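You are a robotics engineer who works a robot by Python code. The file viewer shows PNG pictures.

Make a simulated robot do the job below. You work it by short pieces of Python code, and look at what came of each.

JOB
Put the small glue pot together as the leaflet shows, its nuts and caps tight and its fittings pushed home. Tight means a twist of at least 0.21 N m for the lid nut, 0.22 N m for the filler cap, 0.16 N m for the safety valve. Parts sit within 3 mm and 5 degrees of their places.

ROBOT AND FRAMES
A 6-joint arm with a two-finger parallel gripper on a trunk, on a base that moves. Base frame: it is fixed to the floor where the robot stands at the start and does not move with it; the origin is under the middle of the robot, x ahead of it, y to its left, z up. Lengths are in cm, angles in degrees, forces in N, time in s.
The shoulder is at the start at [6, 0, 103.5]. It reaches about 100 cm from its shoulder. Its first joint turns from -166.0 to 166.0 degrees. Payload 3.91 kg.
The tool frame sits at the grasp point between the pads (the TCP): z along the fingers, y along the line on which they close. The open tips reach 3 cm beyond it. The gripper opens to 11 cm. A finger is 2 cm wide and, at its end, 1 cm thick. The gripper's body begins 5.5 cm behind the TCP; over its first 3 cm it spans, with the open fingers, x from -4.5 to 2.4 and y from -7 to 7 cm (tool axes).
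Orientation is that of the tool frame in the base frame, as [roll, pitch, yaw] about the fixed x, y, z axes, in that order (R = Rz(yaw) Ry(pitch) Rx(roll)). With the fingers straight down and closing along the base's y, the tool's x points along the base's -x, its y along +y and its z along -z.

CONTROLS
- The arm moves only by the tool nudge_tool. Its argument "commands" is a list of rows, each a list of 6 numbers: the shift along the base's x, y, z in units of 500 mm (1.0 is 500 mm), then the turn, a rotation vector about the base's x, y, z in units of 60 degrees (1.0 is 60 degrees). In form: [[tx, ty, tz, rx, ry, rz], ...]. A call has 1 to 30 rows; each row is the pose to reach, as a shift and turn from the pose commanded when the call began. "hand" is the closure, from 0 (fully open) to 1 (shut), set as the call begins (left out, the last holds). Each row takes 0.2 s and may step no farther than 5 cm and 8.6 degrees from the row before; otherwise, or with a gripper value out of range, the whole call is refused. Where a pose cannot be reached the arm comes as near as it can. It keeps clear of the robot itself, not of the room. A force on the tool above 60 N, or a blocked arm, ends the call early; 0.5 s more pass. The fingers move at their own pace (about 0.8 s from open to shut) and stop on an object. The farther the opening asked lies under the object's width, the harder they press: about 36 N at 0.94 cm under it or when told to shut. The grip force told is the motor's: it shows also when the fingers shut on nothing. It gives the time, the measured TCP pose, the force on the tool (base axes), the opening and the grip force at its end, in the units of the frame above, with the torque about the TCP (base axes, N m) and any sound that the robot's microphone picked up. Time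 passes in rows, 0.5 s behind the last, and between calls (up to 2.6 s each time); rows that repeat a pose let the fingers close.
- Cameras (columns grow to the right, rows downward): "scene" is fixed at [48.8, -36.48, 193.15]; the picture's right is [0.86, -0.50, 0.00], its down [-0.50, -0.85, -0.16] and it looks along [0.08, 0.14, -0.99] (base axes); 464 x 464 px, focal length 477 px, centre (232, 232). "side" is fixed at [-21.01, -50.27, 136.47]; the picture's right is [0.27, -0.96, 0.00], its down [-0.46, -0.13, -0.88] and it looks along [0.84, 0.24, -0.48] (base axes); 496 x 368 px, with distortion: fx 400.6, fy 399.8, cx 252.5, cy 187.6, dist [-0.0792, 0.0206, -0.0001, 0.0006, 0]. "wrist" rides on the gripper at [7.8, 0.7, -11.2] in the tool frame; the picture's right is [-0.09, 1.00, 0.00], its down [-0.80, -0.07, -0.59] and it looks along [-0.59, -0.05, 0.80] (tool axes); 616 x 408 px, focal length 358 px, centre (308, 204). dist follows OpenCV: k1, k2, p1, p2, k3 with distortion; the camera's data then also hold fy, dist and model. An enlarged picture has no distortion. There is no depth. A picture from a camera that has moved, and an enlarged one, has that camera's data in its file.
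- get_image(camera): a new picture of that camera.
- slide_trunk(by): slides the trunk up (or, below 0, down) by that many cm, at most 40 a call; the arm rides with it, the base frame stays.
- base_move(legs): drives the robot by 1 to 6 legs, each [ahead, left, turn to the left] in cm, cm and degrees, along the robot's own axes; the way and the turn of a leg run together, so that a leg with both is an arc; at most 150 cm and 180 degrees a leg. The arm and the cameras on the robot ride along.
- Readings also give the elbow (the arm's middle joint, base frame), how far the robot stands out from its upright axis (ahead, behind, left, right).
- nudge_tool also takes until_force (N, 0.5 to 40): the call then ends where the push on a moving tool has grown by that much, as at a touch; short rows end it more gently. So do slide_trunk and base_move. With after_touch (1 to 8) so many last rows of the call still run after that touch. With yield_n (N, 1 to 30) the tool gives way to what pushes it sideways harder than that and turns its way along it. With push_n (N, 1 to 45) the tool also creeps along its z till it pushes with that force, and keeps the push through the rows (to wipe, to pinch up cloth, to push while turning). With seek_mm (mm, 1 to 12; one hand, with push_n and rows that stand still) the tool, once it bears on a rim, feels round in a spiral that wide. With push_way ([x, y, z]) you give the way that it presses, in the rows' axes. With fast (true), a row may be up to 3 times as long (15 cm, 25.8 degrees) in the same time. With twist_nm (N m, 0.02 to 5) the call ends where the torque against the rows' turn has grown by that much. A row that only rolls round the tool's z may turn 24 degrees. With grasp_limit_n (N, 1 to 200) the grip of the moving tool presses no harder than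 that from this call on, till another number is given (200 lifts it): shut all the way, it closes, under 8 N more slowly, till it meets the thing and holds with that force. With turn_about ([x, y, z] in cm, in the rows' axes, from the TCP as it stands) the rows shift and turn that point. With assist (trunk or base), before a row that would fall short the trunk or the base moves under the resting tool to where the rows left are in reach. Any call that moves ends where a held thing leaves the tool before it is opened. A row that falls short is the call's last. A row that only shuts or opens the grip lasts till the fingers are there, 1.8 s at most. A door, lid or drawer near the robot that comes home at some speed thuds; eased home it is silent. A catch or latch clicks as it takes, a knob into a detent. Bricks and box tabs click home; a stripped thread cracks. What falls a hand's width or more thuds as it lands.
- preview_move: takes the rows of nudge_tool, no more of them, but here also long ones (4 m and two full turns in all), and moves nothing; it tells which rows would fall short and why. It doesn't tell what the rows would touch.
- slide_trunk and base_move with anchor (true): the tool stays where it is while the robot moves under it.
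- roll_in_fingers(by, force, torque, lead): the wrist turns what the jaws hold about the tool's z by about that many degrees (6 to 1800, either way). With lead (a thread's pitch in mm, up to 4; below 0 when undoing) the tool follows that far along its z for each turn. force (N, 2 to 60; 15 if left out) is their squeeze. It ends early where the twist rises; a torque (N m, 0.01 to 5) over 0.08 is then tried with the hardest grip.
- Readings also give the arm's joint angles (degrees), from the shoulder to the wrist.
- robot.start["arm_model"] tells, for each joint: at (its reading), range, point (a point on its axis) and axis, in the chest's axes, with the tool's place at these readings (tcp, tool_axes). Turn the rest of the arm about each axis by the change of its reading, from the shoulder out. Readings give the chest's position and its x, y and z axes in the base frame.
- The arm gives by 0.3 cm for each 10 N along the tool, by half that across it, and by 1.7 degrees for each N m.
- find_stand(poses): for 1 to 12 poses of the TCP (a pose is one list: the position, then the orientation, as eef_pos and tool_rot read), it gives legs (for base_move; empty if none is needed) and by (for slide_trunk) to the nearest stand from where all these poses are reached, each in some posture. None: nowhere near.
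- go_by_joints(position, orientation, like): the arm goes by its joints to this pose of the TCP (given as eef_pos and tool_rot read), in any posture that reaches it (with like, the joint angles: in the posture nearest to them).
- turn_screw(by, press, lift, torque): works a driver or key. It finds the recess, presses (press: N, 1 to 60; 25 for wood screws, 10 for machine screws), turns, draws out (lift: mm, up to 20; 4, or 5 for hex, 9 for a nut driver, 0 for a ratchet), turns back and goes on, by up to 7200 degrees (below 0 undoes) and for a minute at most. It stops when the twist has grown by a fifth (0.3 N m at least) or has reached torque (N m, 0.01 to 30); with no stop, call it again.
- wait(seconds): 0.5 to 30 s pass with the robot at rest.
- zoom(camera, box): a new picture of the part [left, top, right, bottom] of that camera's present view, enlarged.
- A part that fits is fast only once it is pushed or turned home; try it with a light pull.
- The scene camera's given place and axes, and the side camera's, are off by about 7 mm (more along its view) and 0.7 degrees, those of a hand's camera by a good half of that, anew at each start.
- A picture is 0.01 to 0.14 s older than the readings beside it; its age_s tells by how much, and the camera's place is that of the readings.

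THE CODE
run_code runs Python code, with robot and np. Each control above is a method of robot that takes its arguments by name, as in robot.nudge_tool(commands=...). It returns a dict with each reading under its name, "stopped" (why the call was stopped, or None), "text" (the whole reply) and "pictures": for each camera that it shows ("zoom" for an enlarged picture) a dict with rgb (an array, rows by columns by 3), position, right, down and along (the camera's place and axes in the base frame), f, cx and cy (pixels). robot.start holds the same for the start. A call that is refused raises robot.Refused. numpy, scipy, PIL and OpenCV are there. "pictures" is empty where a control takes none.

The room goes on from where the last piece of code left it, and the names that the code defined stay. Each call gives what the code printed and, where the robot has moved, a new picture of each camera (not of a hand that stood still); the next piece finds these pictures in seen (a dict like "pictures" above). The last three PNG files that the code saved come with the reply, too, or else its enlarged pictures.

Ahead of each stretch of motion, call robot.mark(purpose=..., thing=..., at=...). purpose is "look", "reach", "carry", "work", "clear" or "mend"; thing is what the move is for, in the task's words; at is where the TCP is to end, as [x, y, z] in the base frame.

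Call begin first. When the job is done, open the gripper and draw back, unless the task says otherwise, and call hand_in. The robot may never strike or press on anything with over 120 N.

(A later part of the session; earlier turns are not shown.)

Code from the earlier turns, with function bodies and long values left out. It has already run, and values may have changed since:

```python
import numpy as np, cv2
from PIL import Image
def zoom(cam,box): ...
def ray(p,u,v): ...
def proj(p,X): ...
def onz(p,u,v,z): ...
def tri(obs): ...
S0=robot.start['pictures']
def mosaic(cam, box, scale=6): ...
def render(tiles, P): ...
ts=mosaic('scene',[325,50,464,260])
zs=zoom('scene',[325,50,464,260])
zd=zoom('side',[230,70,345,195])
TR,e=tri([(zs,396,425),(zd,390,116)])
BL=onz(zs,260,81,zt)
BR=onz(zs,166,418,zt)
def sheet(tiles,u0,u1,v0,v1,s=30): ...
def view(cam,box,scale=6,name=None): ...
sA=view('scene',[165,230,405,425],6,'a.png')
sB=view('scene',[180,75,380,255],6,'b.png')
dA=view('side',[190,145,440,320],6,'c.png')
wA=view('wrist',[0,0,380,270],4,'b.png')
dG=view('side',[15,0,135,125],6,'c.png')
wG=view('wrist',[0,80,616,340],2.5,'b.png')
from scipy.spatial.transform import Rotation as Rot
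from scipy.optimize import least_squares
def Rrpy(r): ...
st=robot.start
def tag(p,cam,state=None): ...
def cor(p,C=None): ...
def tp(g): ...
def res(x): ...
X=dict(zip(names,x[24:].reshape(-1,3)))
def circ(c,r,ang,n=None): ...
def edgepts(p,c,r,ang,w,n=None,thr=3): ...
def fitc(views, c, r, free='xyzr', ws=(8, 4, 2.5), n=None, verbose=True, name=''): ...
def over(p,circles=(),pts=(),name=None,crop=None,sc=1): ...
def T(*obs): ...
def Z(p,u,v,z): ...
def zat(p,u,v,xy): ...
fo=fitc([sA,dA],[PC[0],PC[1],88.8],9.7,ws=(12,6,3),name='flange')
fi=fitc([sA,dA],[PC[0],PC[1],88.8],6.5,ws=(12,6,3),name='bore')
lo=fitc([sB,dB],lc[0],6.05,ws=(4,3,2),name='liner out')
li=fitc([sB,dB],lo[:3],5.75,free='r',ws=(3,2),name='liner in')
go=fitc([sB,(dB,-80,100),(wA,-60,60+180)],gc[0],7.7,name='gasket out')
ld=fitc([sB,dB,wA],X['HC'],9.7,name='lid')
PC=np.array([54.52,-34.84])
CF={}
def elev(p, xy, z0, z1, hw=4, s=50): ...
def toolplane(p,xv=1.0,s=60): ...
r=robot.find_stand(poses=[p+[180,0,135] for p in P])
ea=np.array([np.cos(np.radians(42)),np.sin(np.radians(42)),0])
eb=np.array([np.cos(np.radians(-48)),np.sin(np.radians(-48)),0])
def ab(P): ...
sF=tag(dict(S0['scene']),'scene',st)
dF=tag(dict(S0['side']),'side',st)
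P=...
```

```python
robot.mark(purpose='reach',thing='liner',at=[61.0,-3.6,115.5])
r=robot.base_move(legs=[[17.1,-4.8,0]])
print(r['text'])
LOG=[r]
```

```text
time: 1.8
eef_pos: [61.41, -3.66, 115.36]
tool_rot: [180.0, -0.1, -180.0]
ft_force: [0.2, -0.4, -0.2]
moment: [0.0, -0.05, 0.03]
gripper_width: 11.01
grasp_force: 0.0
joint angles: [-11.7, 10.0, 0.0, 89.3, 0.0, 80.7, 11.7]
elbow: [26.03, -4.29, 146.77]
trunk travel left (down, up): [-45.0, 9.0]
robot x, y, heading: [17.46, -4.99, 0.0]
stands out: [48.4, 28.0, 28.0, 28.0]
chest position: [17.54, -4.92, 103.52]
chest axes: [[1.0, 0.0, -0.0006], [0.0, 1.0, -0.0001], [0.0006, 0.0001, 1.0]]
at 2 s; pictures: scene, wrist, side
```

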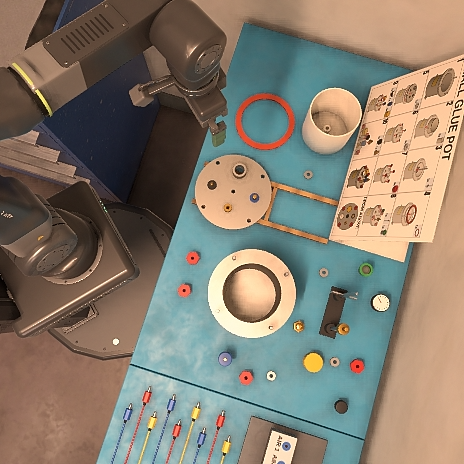

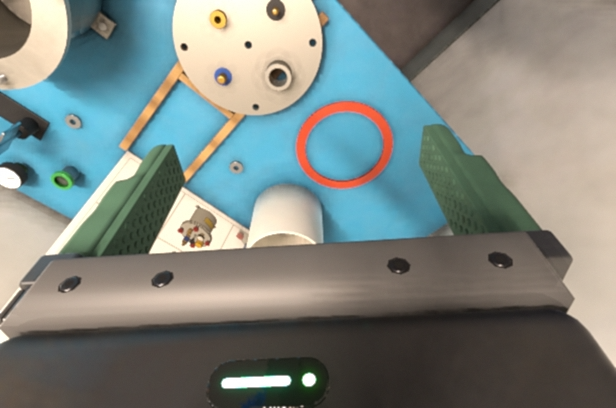

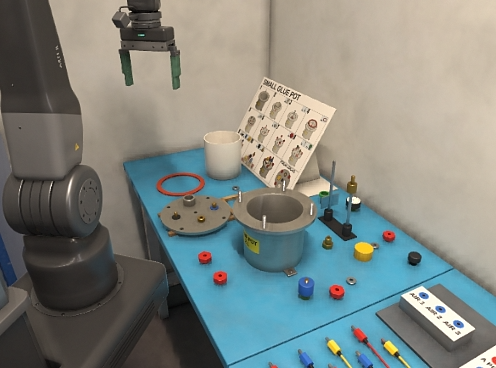

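```python
def view(cam,box,scale=6,name=None,state=None):
    H,W=(464,464) if cam=='scene' else ((368,496) if cam=='side' else (408,616))
    l,t,r,b=box;s=min(scale,6);tw,th=W/s,H/s;tiles=[]
    nx=1 if r-l<=tw else int(np.ceil((r-l-tw)/(tw*.9)))+1; ny=1 if b-t<=th else int(np.ceil((b-t-th)/(th*.9)))+1
    for x0 in np.linspace(l,max(l,r-tw),nx):
        for y0 in np.linspace(t,max(t,b-th),ny):
            x1=min(max(0,x0),W-tw); y1=min(max(0,y0),H-th)
            tiles.append(zoom(cam,[x1,y1,x1+tw,y1+th]))
    f0={'scene':477.4,'side':400.6,'wrist':358.4}[cam]; c0={'scene':(232,232),'side':(252.5,187.6),'wrist':(308,204)}[cam]
    p={k:tiles[0][k] for k in ('position','right','down','along')}
    p['f']=f0*scale;p['cx']=(c0[0]-l)*scale;p['cy']=(c0[1]-t)*scale
    U,V=np.meshgrid(np.arange(int((r-l)*scale))+.5,np.arange(int((b-t)*scale))+.5)
    P=p['position']+50*(p['along']+((U-p['cx'])/p['f'])[...,None]*p['right']+((V-p['cy'])/p['f'])[...,None]*p['down'])
    p['rgb']=render(tiles,P)
    if name: Image.fromarray(p['rgb']).save(name)
    state=state or LOG[-1];tag(p,cam,state);p['w']=state['gripper_width']
    return p
def camM(p): return np.c_[p['right'],p['down'],p['along']]
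w1=view('wrist',[0,0,616,260],3)
for p in (wA,w1): print(p['R'].T@(p['position']-p['tcp']),np.round(p['R'].T@camM(p),4).tolist())
print(r['eef_pos'],r['tool_rot'],r['joint angles'])
# true hand-eye estimate (camera pose in tool frame)
q=cor(wA);HE={'t':wA['R'].T@(q['position']-wA['tcp']),'R':Rot.from_matrix(wA['R'].T@camM(q)).as_matrix()}
def wcam(p,tcp,R):
    q=dict(p);q['position']=tcp+R@HE['t'];M=R@HE['R'];q['right'],q['down'],q['along']=M.T;return q
_cor=cor
def cor(p,C=None):
    if p['cam']=='wrist' and 'pose' in p: 
        q=dict(p);q['position'],M=p['pose'];q['right'],q['down'],q['along']=M.T;return q
    if p['cam']=='wrist' and 'w' in p: return wcam(p,*toW(p['tcp'],p['R']))
    return _cor(p,C)
OFF={'t':np.zeros(3),'r':np.zeros(3)}
def toW(t,R): return t+OFF['t'],Rot.from_rotvec(np.radians(OFF['r'])).as_matrix()@R
def tcpW(p):
    q=cor(p);R=camM(q)@HE['R'].T;return q['position']-R@HE['t'],R
def handmask(p):
    q=wcam(p,np.zeros(3),np.eye(3));m=np.zeros(p['rgb'].shape[:2],np.uint8);w=p.get('w',11)/2
    B=[([-1.1,s*(w-.1),-4],[1.1,s*(w+1.1),3.1]) for s in(1,-1)]+[([-1.1,s*(w-.1),-5.5],[1.2,s*(w+1.7),.3]) for s in(1,-1)]+[([-2.4,-7.5,-7.5],[2.4,7.5,-5.3])]
    for a,b in B:
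        P=np.array([[x,y,z] for x in(a[0],b[0]) for y in(a[1],b[1]) for z in(a[2],b[2])])
        cv2.fillConvexPoly(m,cv2.convexHull(proj(q,P).astype(np.int32)),1)
    return m
LM={'lid':ld,'gasket':go,'liner':lo,'linerin':li,'flange':fo,'bore':fi,'neck':CF['neck'],'gland':CF['gland'],'strain':CF['strain']}
for n in('H1','H2','H3','H4','HC'):LM[n]=CF[n]
for n in('W1','W2','W3','W4'):LM[n]=np.r_[CF[n][:3],1.05]
def locate(p,LMs=None,ws=(10,5,3,2),occl=(),prior=(.3,.5),verbose=True):
    LMs=LM if LMs is None else LMs
    m=handmask(p);q0=cor(p)
    for P in occl: cv2.fillConvexPoly(m,cv2.convexHull(proj(q0,P).astype(np.int32)),1)
    t0,M0=q0['position'].copy(),camM(q0);x=np.zeros(6)
    def pose(x): return t0+x[:3],Rot.from_rotvec(np.radians(x[3:])).as_matrix()@M0
    for w in ws:
        p['pose']=pose(x);E=[]
        for n,v in LMs.items():
            if (v[:3]-t0)@M0[:,2]<5: continue
            N=int(np.clip(v[3]*25,24,150));e,nn,a=edgepts(p,v[:3],v[3],np.linspace(0,2*np.pi,N,endpoint=False),w)
            if len(e):
                ok=m[e[:,1].astype(int),e[:,0].astype(int)]==0
                if ok.sum()>5:E.append((n,circ(v[:3],v[3],a[ok]),e[ok],nn[ok]))
        P=np.vstack([e[1] for e in E]);e_=np.vstack([e[2] for e in E]);nn=np.vstack([e[3] for e in E])
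        def f(x):
            q={'f':p['f'],'cx':p['cx'],'cy':p['cy']};q['position'],M=pose(x);q['right'],q['down'],q['along']=M.T
            return np.r_[((proj(q,P)-e_)*nn).sum(1),x[:3]/prior[0],x[3:]/prior[1]]
        s=least_squares(f,x,loss='cauchy',f_scale=max(.6,w/4));x=s.x
    p['pose']=pose(x);t,R=tcpW(p);p['E']=E
    if verbose:
        i=0;o=[]
        for e in E: o.append('%s:%.1f(%d)'%(e[0],np.median(np.abs(s.fun[i:i+len(e[1])])),len(e[1])));i+=len(e[1])
        print(' '.join(o));print('tcpW',t,'W-read',t-p['tcp'],'rot',Rot.from_matrix(R@p['R'].T).as_rotvec(degrees=True))
    return t,R
locate(w1);over(w1,LM.values(),name='a.png');
```

```text
[  8.     0.79 -11.04] [[-0.0895, -0.8013, -0.5916], [0.996, -0.0714, -0.054], [0.001, -0.594, 0.8044]]
[  7.95   0.86 -11.09] [[-0.0888, -0.8002, -0.5932], [0.996, -0.0711, -0.0532], [0.0004, -0.5955, 0.8033]]
[61.41, -3.66, 115.36] [180.0, -0.1, -180.0] [-11.7, 10.0, 0.0, 89.3, 0.0, 80.7, 11.7]
lid:0.3(101) gasket:0.2(132) liner:0.2(28) linerin:0.0(24) flange:0.3(36) bore:0.2(29) neck:0.5(32) gland:0.5(17) strain:0.1(36) H1:0.3(24) H2:0.3(24) H3:0.3(24) HC:0.3(24) W1:0.5(18) W2:0.2(15)
tcpW [ 61.53  -3.54 115.47] W-read [0.12 0.12 0.11] rot [-0.12  0.09 -0.04]
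at 2 s; pictures: a.png
```

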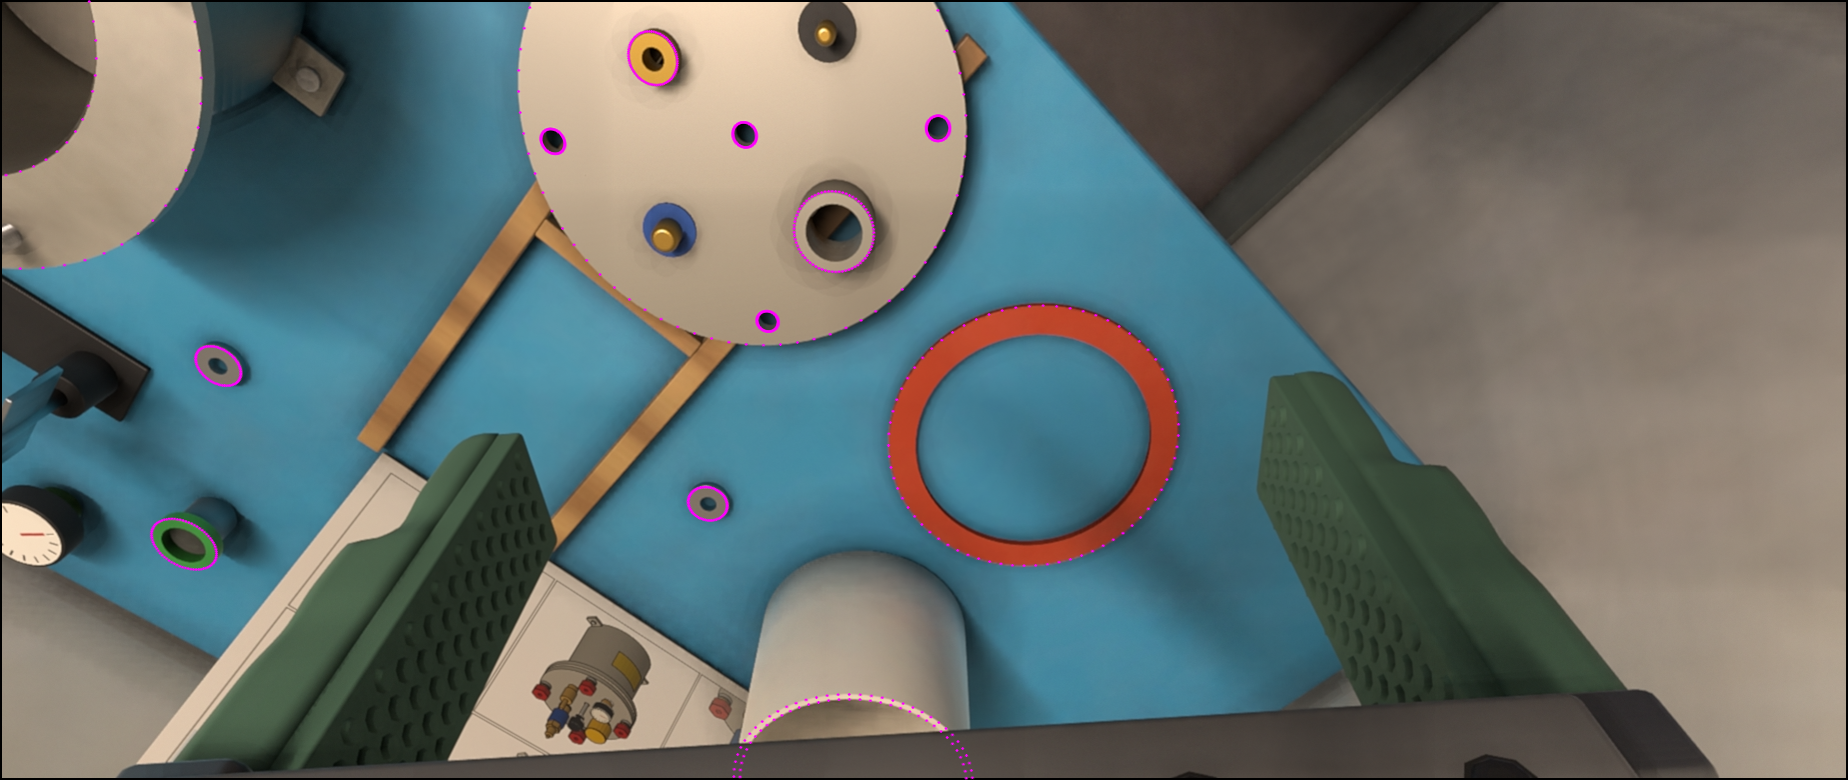

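```python
from scipy.interpolate import splev
def Ry(yaw,tilt=(0,0)): return Rot.from_rotvec(np.radians([tilt[0],tilt[1],0])).as_matrix()@Rrpy([180,0,yaw])
t_,R_=tcpW(w1);OFF['t']=np.array([.1,.1,.1])
CMD={'t':t_.copy(),'R':Ry(180),'yaw':180.,'tilt':np.zeros(2)}
STAT=[]
def path(pts,rad=4):
    # polyline with rounded corners, dense
    pts=[np.array(p,float) for p in pts];out=[pts[0]]
    for i in range(1,len(pts)-1):
        a,b,c=pts[i-1:i+2];la,lc=np.linalg.norm(b-a),np.linalg.norm(c-b)
        ra=min(rad,la*(.5 if i>1 else .8));rc=min(rad,lc*(.5 if i<len(pts)-2 else .8))
        p0=b+(a-b)/la*ra;p2=b+(c-b)/lc*rc
        out+=list(np.linspace(out[-1],p0,30)[1:])
        for s in np.linspace(0,1,30)[1:]:out.append((1-s)**2*p0+2*s*(1-s)*b+s*s*p2)
    out+=list(np.linspace(out[-1],pts[-1],30)[1:])
    return np.array(out)
def plan(wps,yaw=None,tilt=None,step=4.2,rad=4,rs=(0,1),n=None,ease=True):
    P=path([CMD['t']]+list(wps),rad);L=np.r_[0,np.cumsum(np.linalg.norm(np.diff(P,axis=0),axis=1))]+np.arange(len(P))*1e-9
    yaw=CMD['yaw'] if yaw is None else yaw;tilt=CMD['tilt'] if tilt is None else np.array(tilt,float)
    for N in ([n] if n else range(1,61)):
        t=np.arange(N+1)/N;k=min(.5,2.5/N) if ease else 1e-6
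        s=np.where(t<k,t*t/(2*k),np.where(t>1-k,1-k-(1-t)**2/(2*k),t-k/2))/(1-k)
        u=np.clip((s-rs[0])/(rs[1]-rs[0]),0,1)
        Q=np.stack([np.interp(s*L[-1],L,P[:,j]) for j in range(3)],1);Y=CMD['yaw']+u*(yaw-CMD['yaw']);TT=CMD['tilt']+u[:,None]*(tilt-CMD['tilt'])
        if np.diff(s).max()*L[-1]<=step and np.hypot(np.abs(np.diff(Y)),np.linalg.norm(np.diff(TT,axis=0),axis=1)).max()<=8.3:break
    return [(Q[i],Y[i],TT[i]) for i in range(1,N+1)]
def rows_of(pl): return [list(map(float,np.r_[(q-CMD['t'])/50,Rot.from_matrix(Ry(y,tt)@CMD['R'].T).as_rotvec(degrees=True)/60])) for q,y,tt in pl]
def brief(r):
    ks=['time','eef_pos','tool_rot','ft_force','moment','gripper_width','grasp_force','joint angles']
    print('|',' '.join('%s=%s'%(k.split('_')[-1],r.get(k)) for k in ks),'STOP:' if r['stopped'] else '',r['stopped'] or '')
    for l in r['text'].split('\n'):
        if not l.startswith(tuple(ks)+('elbow','trunk travel','robot x','stands out','chest')):print('  >',l)
def run(pl,width=None,**kw):
    if width is not None: kw['hand']=float(np.clip(1-width/11,0,1))
    r=robot.nudge_tool(commands=rows_of(pl),**kw);LOG.append(r);brief(r)
    q,y,tt=pl[-1]
    if r['stopped'] or 'push_n' in kw:
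        CMD['t']=np.array(r['eef_pos'])+OFF['t'];CMD['lost']=True
    else: CMD['t']=np.array(q,float)
    CMD['yaw']=y;CMD['tilt']=np.array(tt);CMD['R']=Ry(y,tt)
    return r
def move(wps,yaw=None,width=None,tilt=None,step=4.2,rad=4,rs=(0,1),n=None,ease=True,hold=0,**kw):
    pl=plan(wps,yaw,tilt,step,rad,rs,n,ease);pl+=[pl[-1]]*hold
    assert len(pl)<=30,len(pl)
    return run(pl,width,**kw)
def grip(width,n=1,**kw): return run([(CMD['t'],CMD['yaw'],CMD['tilt'])]*n,width,**kw)
def prev(wps,**k): print(robot.preview_move(commands=rows_of(plan(wps,**k)))['text'])
def mark(purpose,thing,at): robot.mark(purpose=purpose,thing=thing,at=[round(float(a),1) for a in at])
def look(scale=3,box=[0,0,616,260],LMs=None,occl=(),ws=(10,5,3,2),name='a.png',verbose=True):
    p=view('wrist',box,scale);t,R=locate(p,LMs,occl=occl,ws=ws,verbose=verbose)
    print('W-cmd',t-CMD['t'],'rot',Rot.from_matrix(R@CMD['R'].T).as_rotvec(degrees=True))
    STAT.append(dict(t=t,R=R,cmd=CMD['t'].copy(),cmdR=CMD['R'].copy(),read=p['tcp'],readR=p['R'],campos=p['position'],camM=camM(p),pose=p['pose'],j=LOG[-1]['joint angles']))
    if name: over(p,(LM if LMs is None else LMs).values(),name=name)
    return p
LIN=lo[:2].copy()
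wp=[[LIN[0],LIN[1],104],[LIN[0],LIN[1],93.5]]
prev(wp,rad=8)
mark('reach','liner',[LIN[0],LIN[1],89.4])
move(wp,width=8.0,rad=8)
w2=look()
```

```text
every row is in reach
| time=5.5 pos=[92.18, -9.43, 93.41] rot=[180.0, -0.1, -180.0] force=[-0.3, -0.3, 0.4] moment=[0.01, 0.0, 0.0] width=8.0 force=0.1 joint angles=[-1.7, 60.6, 0.0, 45.6, 0.0, 73.8, 1.7]  
  > joints allow a turn about the tool's z of: [170.0, -170.0]
liner:0.2(114) linerin:0.2(89)
tcpW [92.16 -9.31 93.6 ] W-read [-0.02  0.12  0.19] rot [-0.1   0.08  0.01]
W-cmd [-0.25 -0.06  0.1 ] rot [-0.1   0.18  0.01]
at 5 s; pictures: scene, wrist, side, a.png
```

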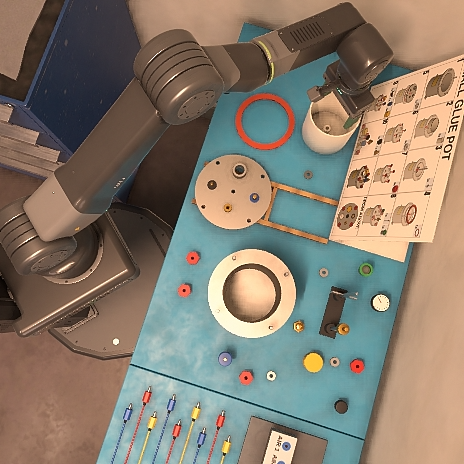

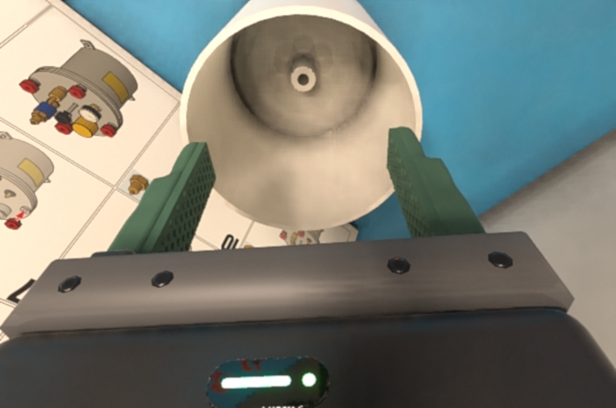

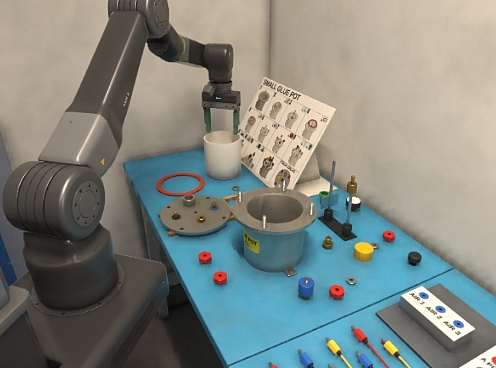

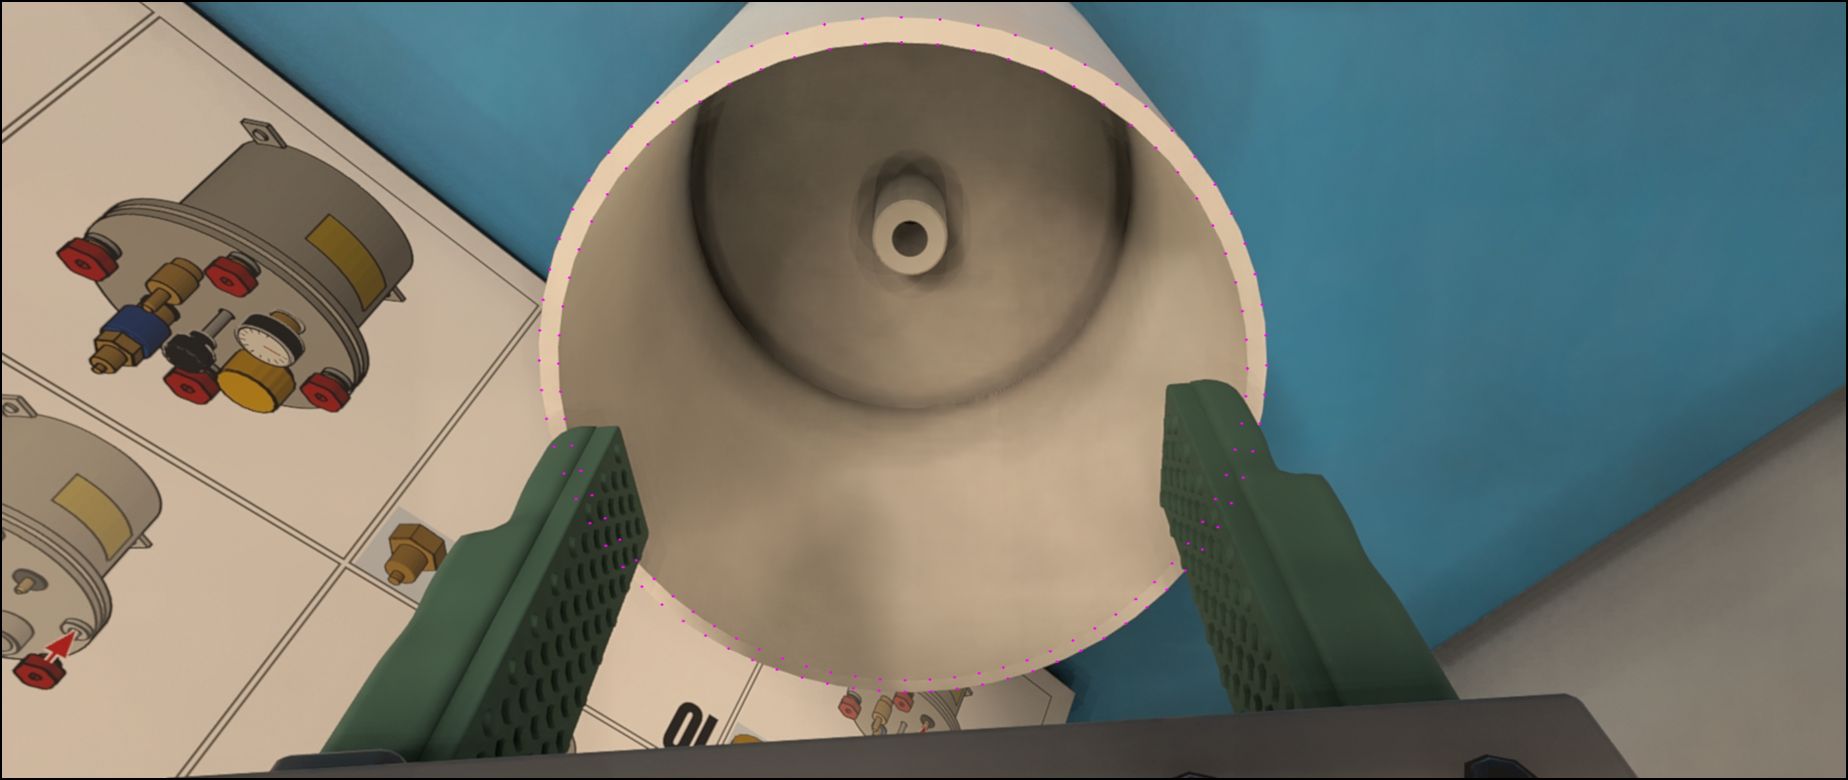

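```python
def sync(p): CMD['t']=tcpW(p)[0].copy();CMD.pop('lost',None)
sync(w2)
move([[LIN[0],LIN[1],89.3]],step=2)
r=grip(10.0,n=3,grasp_limit_n=20)
```

```text
| time=6.7 pos=[92.32, -9.29, 89.1] rot=[180.0, -0.1, -180.0] force=[0.4, -0.5, 0.1] moment=[-0.01, 0.01, 0.0] width=8.0 force=0.0 joint angles=[-1.8, 63.9, 0.0, 46.1, 0.0, 70.0, 1.8]  
  > joints allow a turn about the tool's z of: [170.0, -170.0]
| time=12.2 pos=[92.28, -9.34, 89.12] rot=[179.9, -0.2, 180.0] force=[-0.6, -0.1, -0.2] moment=[0.03, 0.03, 0.01] width=9.31 force=0.0 joint angles=[-1.7, 63.9, 0.0, 46.2, 0.0, 70.0, 1.7]  
  > mean force: [0.14, -0.39, -0.03]
  > joints allow a turn about the tool's z of: [170.0, -170.0]
at 12 s; pictures: scene, wrist, side
```

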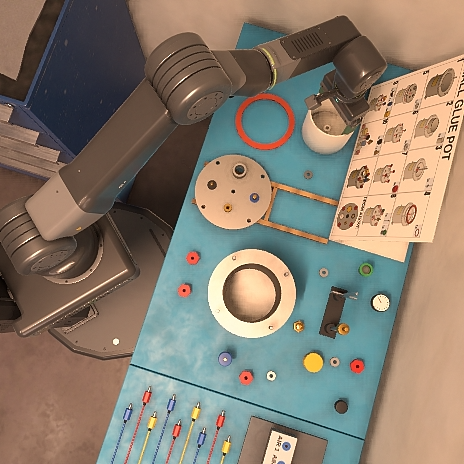

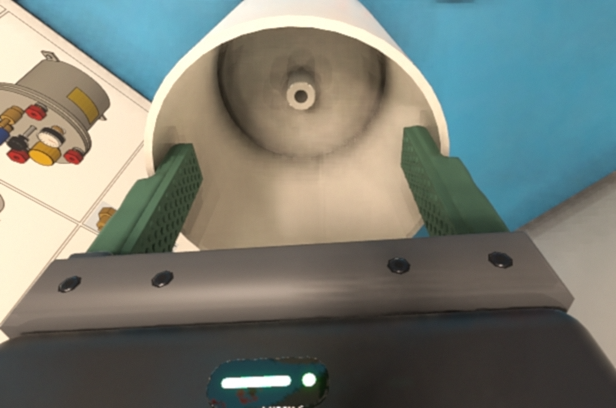

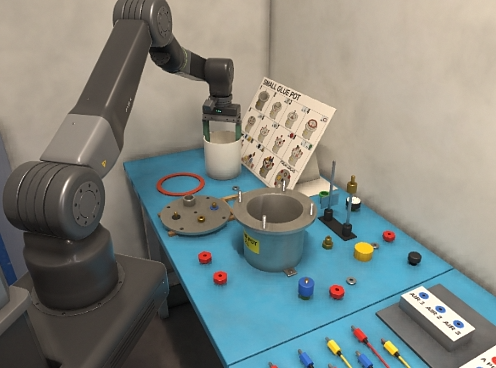

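```python
mark('carry','liner',[PC[0],PC[1],89.9])
move([[LIN[0],LIN[1],95]],step=2.5,hold=2)
w3=view('wrist',[0,0,616,260],3)
def fit_held(p,c,r,free='xyz',ws=(12,6,3,2),arcs=[(0,360)],name='',n=None):
    # fit a circle in the tool frame (axis along z)
    q=dict(p);q['pose']=(HE['t'],HE['R']);v=fitc([(q,a,b) for a,b in arcs],c,r,free,ws,n=n,name=name);return v,q
v,q=fit_held(w3,[0,0,.6],5.985,arcs=[(-80,80)],name='rim')
b,_=fit_held(w3,[0,0,10.3],.89,name='boss')
over(q,[v,b],name='a.png');
```

```text
| time=13.6 pos=[92.45, -9.22, 94.96] rot=[179.9, -0.2, 180.0] force=[0.9, -0.2, -2.2] moment=[-0.02, 0.0, 0.03] width=9.31 force=0.1 joint angles=[-1.7, 60.2, 0.0, 43.8, 0.0, 76.1, 1.7]  
  > mean force: [0.07, 0.49, -1.78]
  > joints allow a turn about the tool's z of: [170.0, -170.0]
rim [0.05, -0.0, 0.728, 5.985] med 0.27 inl 0.96 n 47
boss [0.027, -0.005, 10.416, 0.89] med 0.23 inl 0.98 n 113
at 15 s; pictures: scene, wrist, side, a.png
```

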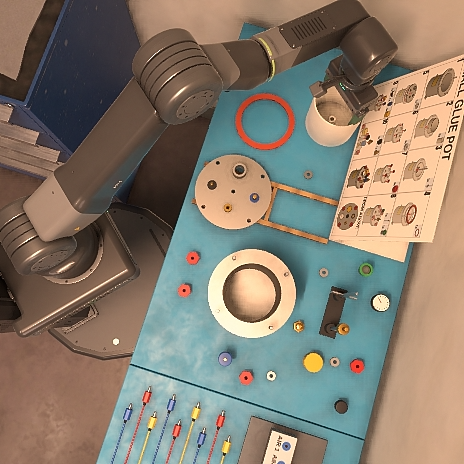

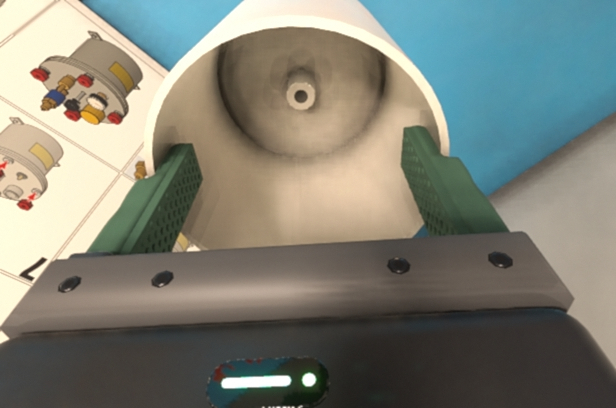

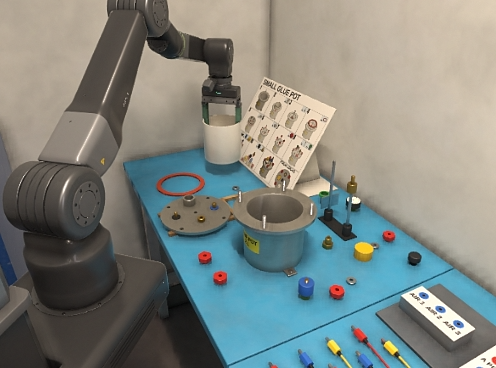

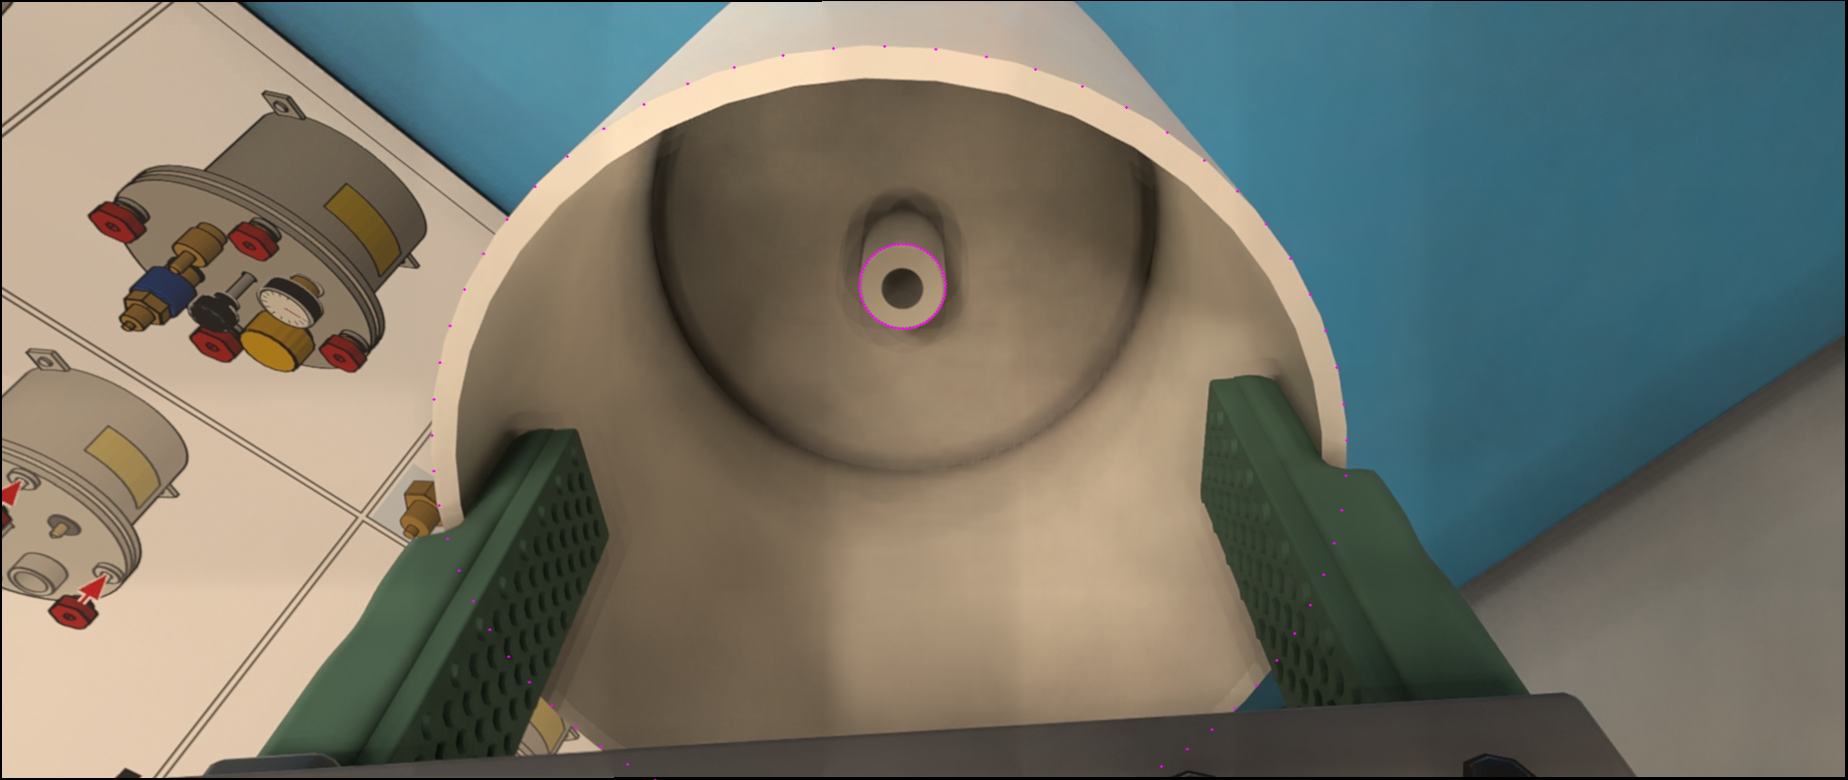

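```python
wp=[[LIN[0]-3,LIN[1]-2,108.5],[PC[0],PC[1],108.5],[PC[0],PC[1],103.6]]
prev(wp,yaw=170,rad=7)
move(wp,yaw=170,rad=7,step=3.8)
def ring(c,r,z0,z1): a=np.linspace(0,2*np.pi,24);return np.vstack([circ([c[0],c[1],z0],r,a),circ([c[0],c[1],z1],r,a)])
LM.pop('liner');LM.pop('linerin')
d1=view('side',[215,90,345,240],6)
rim=fitc([(d1,110,270)],[PC[0],PC[1],102.87],5.985,free='yz',ws=(10,5,2),name='rim side')
s1=view('scene',[190,230,320,360],6)
w4=view('wrist',[0,0,616,260],3)
v,q=fit_held(w4,[0,0,.7],5.985,arcs=[(-80,80)],name='rim');b,_=fit_held(w4,[0,0,10.4],.89,name='boss')
over(d1,[rim,fi,np.r_[PC,rim[2]-12.7,5.985]],name='a.png');over(s1,[rim,fi,fo],name='b.png');over(w4,LM.values(),name='c.png');
```

```text
every row is in reach
| time=20.8 pos=[54.64, -35.02, 103.6] rot=[-179.8, 0.1, 169.9] force=[0.0, 0.5, -1.6] moment=[0.03, 0.0, -0.05] width=9.31 force=0.0 joint angles=[35.4, 23.8, 0.0, 93.1, -0.2, 62.9, -25.3]  
  > joints allow a turn about the tool's z of: [190.0, -140.0]
rim side [54.52, -34.905, 103.188, 5.985] med 0.23 inl 0.84 n 32
rim [0.043, 0.002, 0.698, 5.985] med 0.27 inl 0.96 n 52
boss [-0.07, 0.002, 10.647, 0.89] med 0.20 inl 0.99 n 113
at 24 s; pictures: scene, wrist, side, a.png, b.png, c.png
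```

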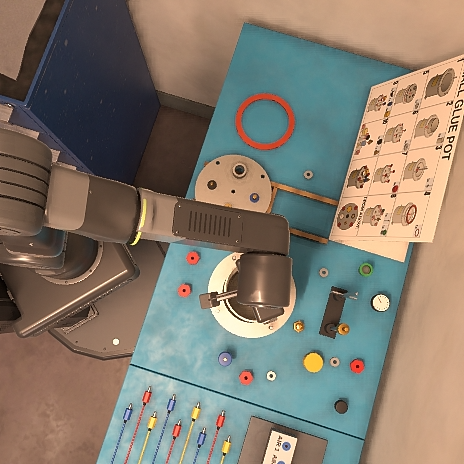

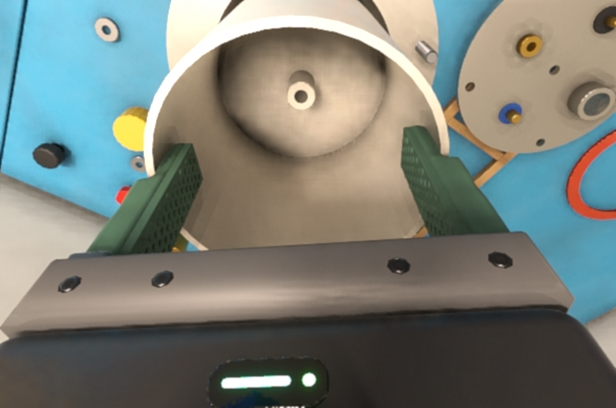

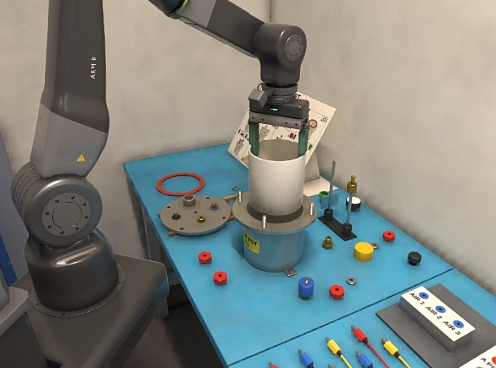

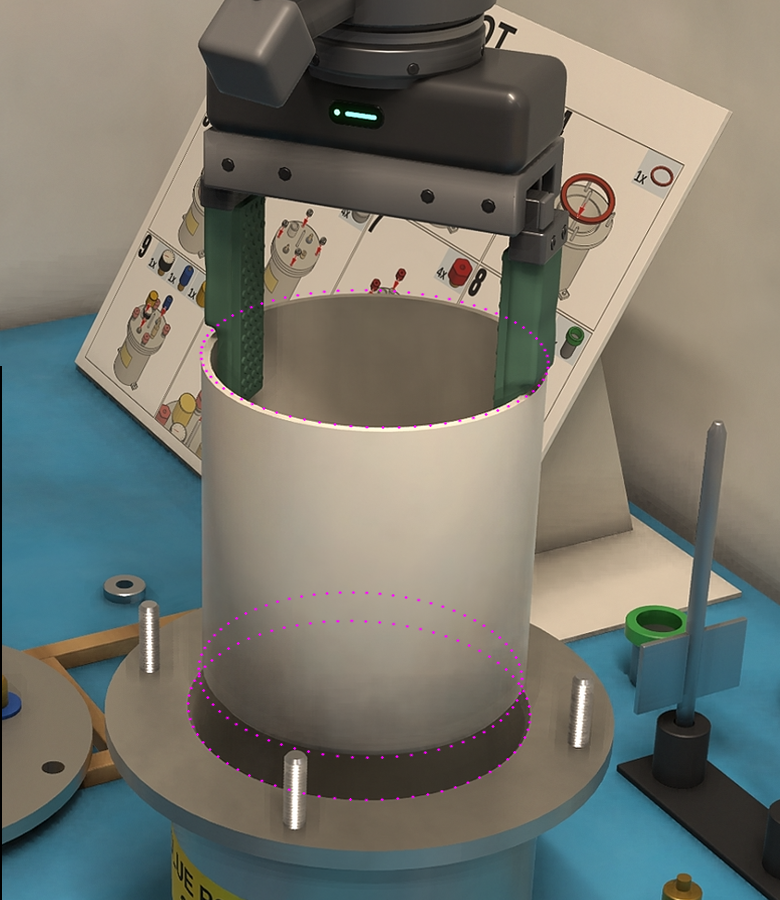

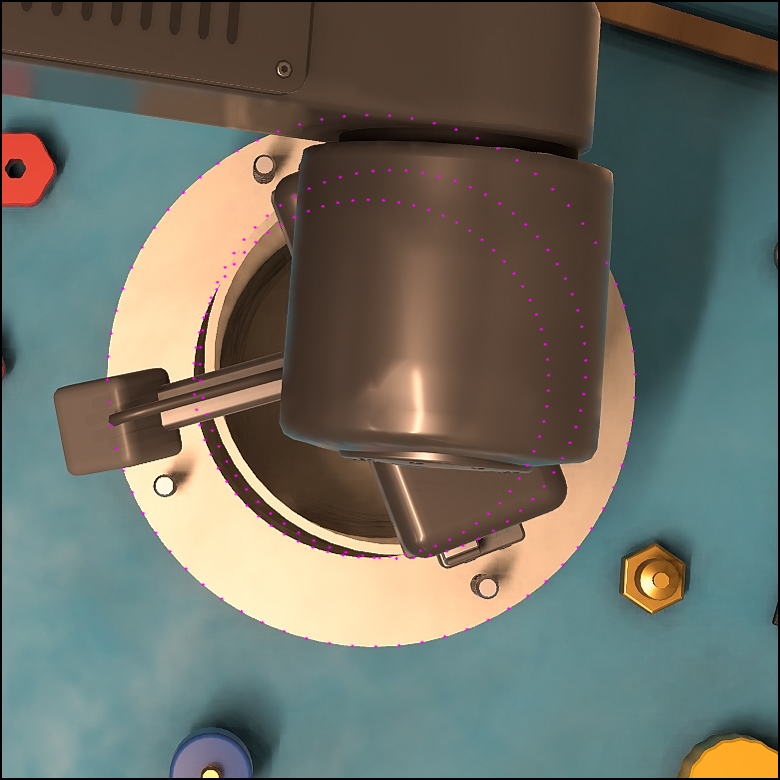

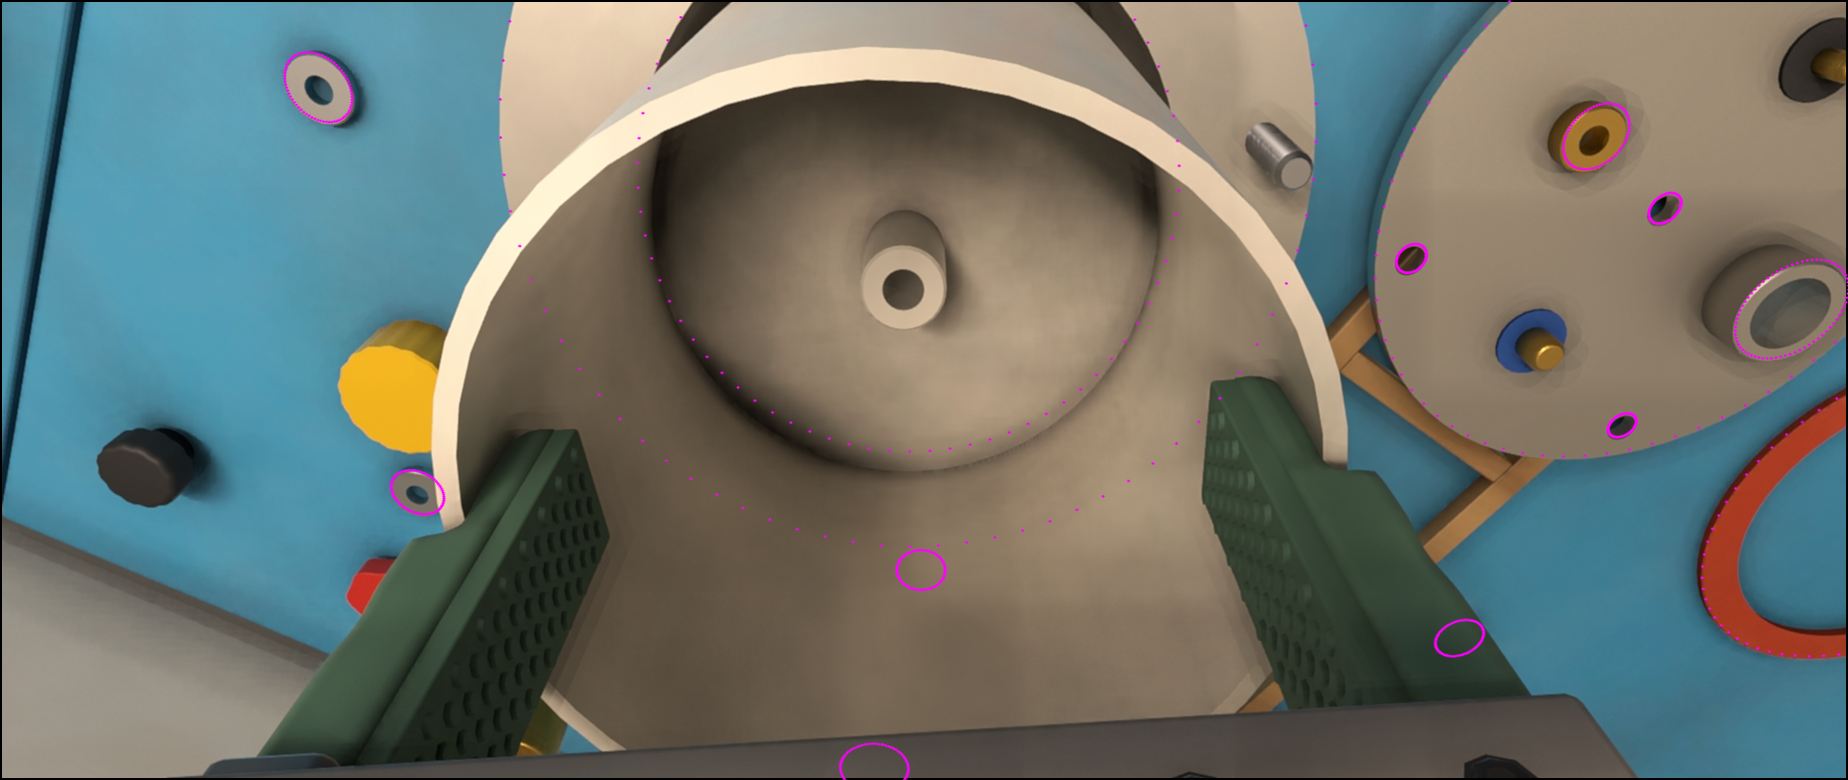

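```python
t0,R0=tcpW(w4)
locate(w4,occl=[ring(t0,6.15,t0[2]-13.5,t0[2]-.5)])
t,R=tcpW(w4);print(t-CMD['t'],Rot.from_matrix(R@CMD['R'].T).as_rotvec(degrees=True))
STAT.append(dict(t=t,R=R,cmd=CMD['t'].copy(),cmdR=CMD['R'].copy(),read=w4['tcp'],readR=w4['R'],campos=w4['position'],camM=camM(w4),pose=w4['pose'],j=LOG[-1]['joint angles']))
print('rim',t+R@[.04,0,.7],'bottom',t+R@[0,0,13.4])
rim=fitc([(d1,-60,80),(s1,150,235)],t+R@[.04,0,.7],5.985,free='xyz',ws=(3,2),name='rim fixed cams')
```

```text
lid:0.2(80) gasket:0.3(51) flange:0.2(24) bore:0.2(11) neck:0.2(20) gland:0.6(10) H2:0.2(24) H3:0.1(24) HC:0.3(23) W3:0.3(11) W4:0.3(26)
tcpW [ 54.73 -34.9  103.69] W-read [0.09 0.12 0.09] rot [0.03 0.13 0.03]
[ 0.21 -0.06  0.09] [-0.19  0.07 -0.07]
rim [ 54.69 -34.89 102.99] bottom [ 54.71 -34.94  90.29]
rim fixed cams [54.689, -34.894, 102.995, 5.985] med 0.23 inl 0.96 n 56
at 24 s; pictures: none, as the robot has not moved
```

```python
sync(w4)
g=np.array([PC[0]+.02,PC[1]+.02])
move([[g[0],g[1],102.8],[g[0],g[1],91.2]],step=1.6,rad=.4)
print(LOG[-1]['ft_force'])
if not LOG[-1]['stopped']:
    move([[g[0],g[1],89.3]],n=7,ease=False,until_force=3)
```

```text
| time=28.3 pos=[54.33, -34.91, 90.83] rot=[-179.8, 0.0, 169.9] force=[0.2, -0.9, -2.2] moment=[-0.03, 0.0, 0.01] width=9.31 force=0.0 joint angles=[35.5, 36.1, 0.0, 100.6, -0.2, 43.1, -25.3]  
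  > joints allow a turn about the tool's z of: [190.0, -140.0]
[0.2, -0.9, -2.2]
| time=30.2 pos=[54.41, -34.83, 89.83] rot=[180.0, 0.0, 170.0] force=[0.0, 0.5, -0.4] moment=[0.09, 0.02, 0.0] width=9.31 force=0.1 joint angles=[35.5, 37.6, 0.0, 100.7, -0.1, 41.6, -25.3] STOP: stopped in row 6: the force on the tool changed by as much as was asked; the commanded pose now lies on the row's line, as far along as the tool got
  > joints allow a turn about the tool's z of: [190.0, -140.0]
  > stopped in row 6: the force on the tool changed by as much as was asked; the commanded pose now lies on the row's line, as far along as the tool got
at 30 s; pictures: scene, wrist, side
```

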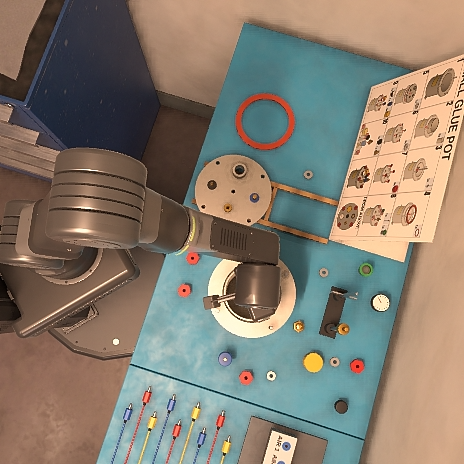

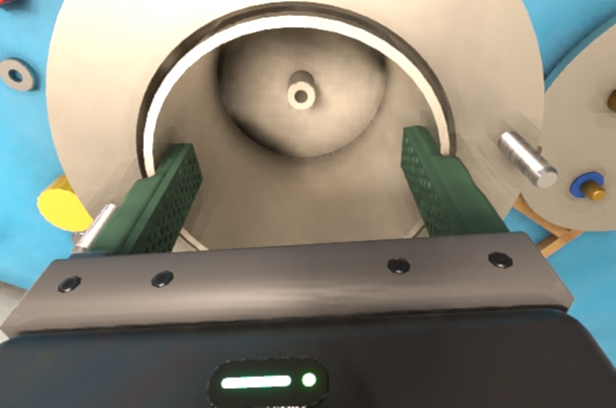

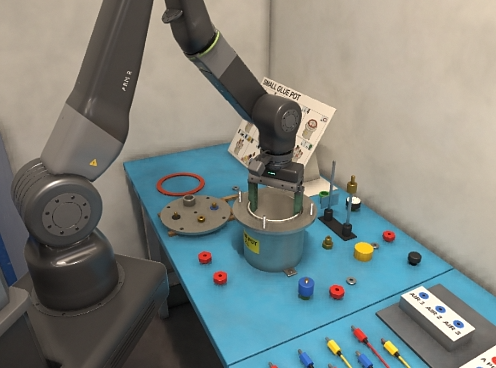

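```python
w5=look(LMs={k:LM[k] for k in('flange','lid','W4','H3','H2','HC')},name=None)
t,R=tcpW(w5)
rim=fitc([(w5,100,250)],t+R@[.04,0,.7],5.985,free='xyz',ws=(6,3,2),name='rim')
d1=view('side',[230,170,330,240],6)
rim=fitc([(w5,100,250),(d1,120,260)],rim[:3],5.985,free='xyz',ws=(3,2),name='rim')
over(d1,[rim],name='a.png');
```

```text
flange:0.3(42) lid:0.3(26) W4:0.1(17) H3:0.2(9)
tcpW [ 54.52 -34.81  89.98] W-read [0.11 0.02 0.15] rot [-0.13  0.01 -0.1 ]
W-cmd [ 0.01 -0.08  0.05] rot [-0.13  0.01 -0.1 ]
rim [54.476, -34.802, 89.293, 5.985] med 0.26 inl 0.98 n 49
rim [54.476, -34.802, 89.291, 5.985] med 0.25 inl 0.97 n 94
at 35 s; pictures: a.png
```

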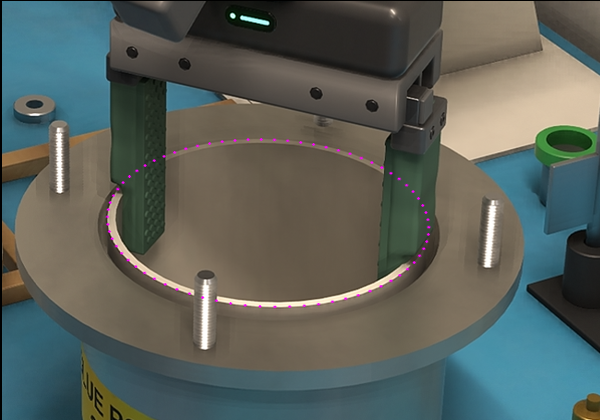

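```python
sync(w5)
LM['liner']=np.r_[rim[:3],5.985];LIN=rim[:2].copy()
mark('clear','liner',[PC[0],PC[1],96])
grip(8.4,grasp_limit_n=200)
print(np.degrees(np.arctan2(-48.02+43.74,74.58-70.19)))
mark('reach','stirrer',[72.68,-45.96,92])
move([[PC[0],PC[1],100],[72.68,-45.96,100],[72.68,-45.96,98.3]],yaw=225,width=3.0,rad=5,rs=(.1,.95))
w6=look(name='a.png')
```

```text
| time=37.5 pos=[54.37, -34.79, 89.91] rot=[179.9, -0.2, 169.9] force=[0.4, -0.2, 0.5] moment=[-0.03, 0.04, -0.02] width=8.4 force=0.2 joint angles=[35.5, 37.6, 0.0, 100.7, 0.0, 41.9, -25.4]  
  > mean force: [-0.11, 0.04, -0.19]
  > joints allow a turn about the tool's z of: [190.0, -140.0]
-44.273102929146496
| time=40.0 pos=[72.52, -45.99, 98.22] rot=[-179.9, -0.3, -134.8] force=[0.6, -0.9, -0.2] moment=[0.01, 0.01, -0.05] width=3.01 force=0.1 joint angles=[34.0, 51.4, 0.0, 55.9, -0.3, 72.5, -79.1]  
  > joints allow a turn about the tool's z of: [250.0, -90.0]
lid:0.5(30) flange:0.2(33) bore:0.2(26) strain:0.2(20) H3:0.3(24) HC:0.3(24) W2:0.3(19)
tcpW [ 72.68 -45.86  98.28] W-read [0.16 0.13 0.06] rot [-0.1  -0.06 -0.08]
W-cmd [ 0.    0.1  -0.02] rot [-0.38  0.08  0.12]
at 40 s; pictures: scene, wrist, side, a.png
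```

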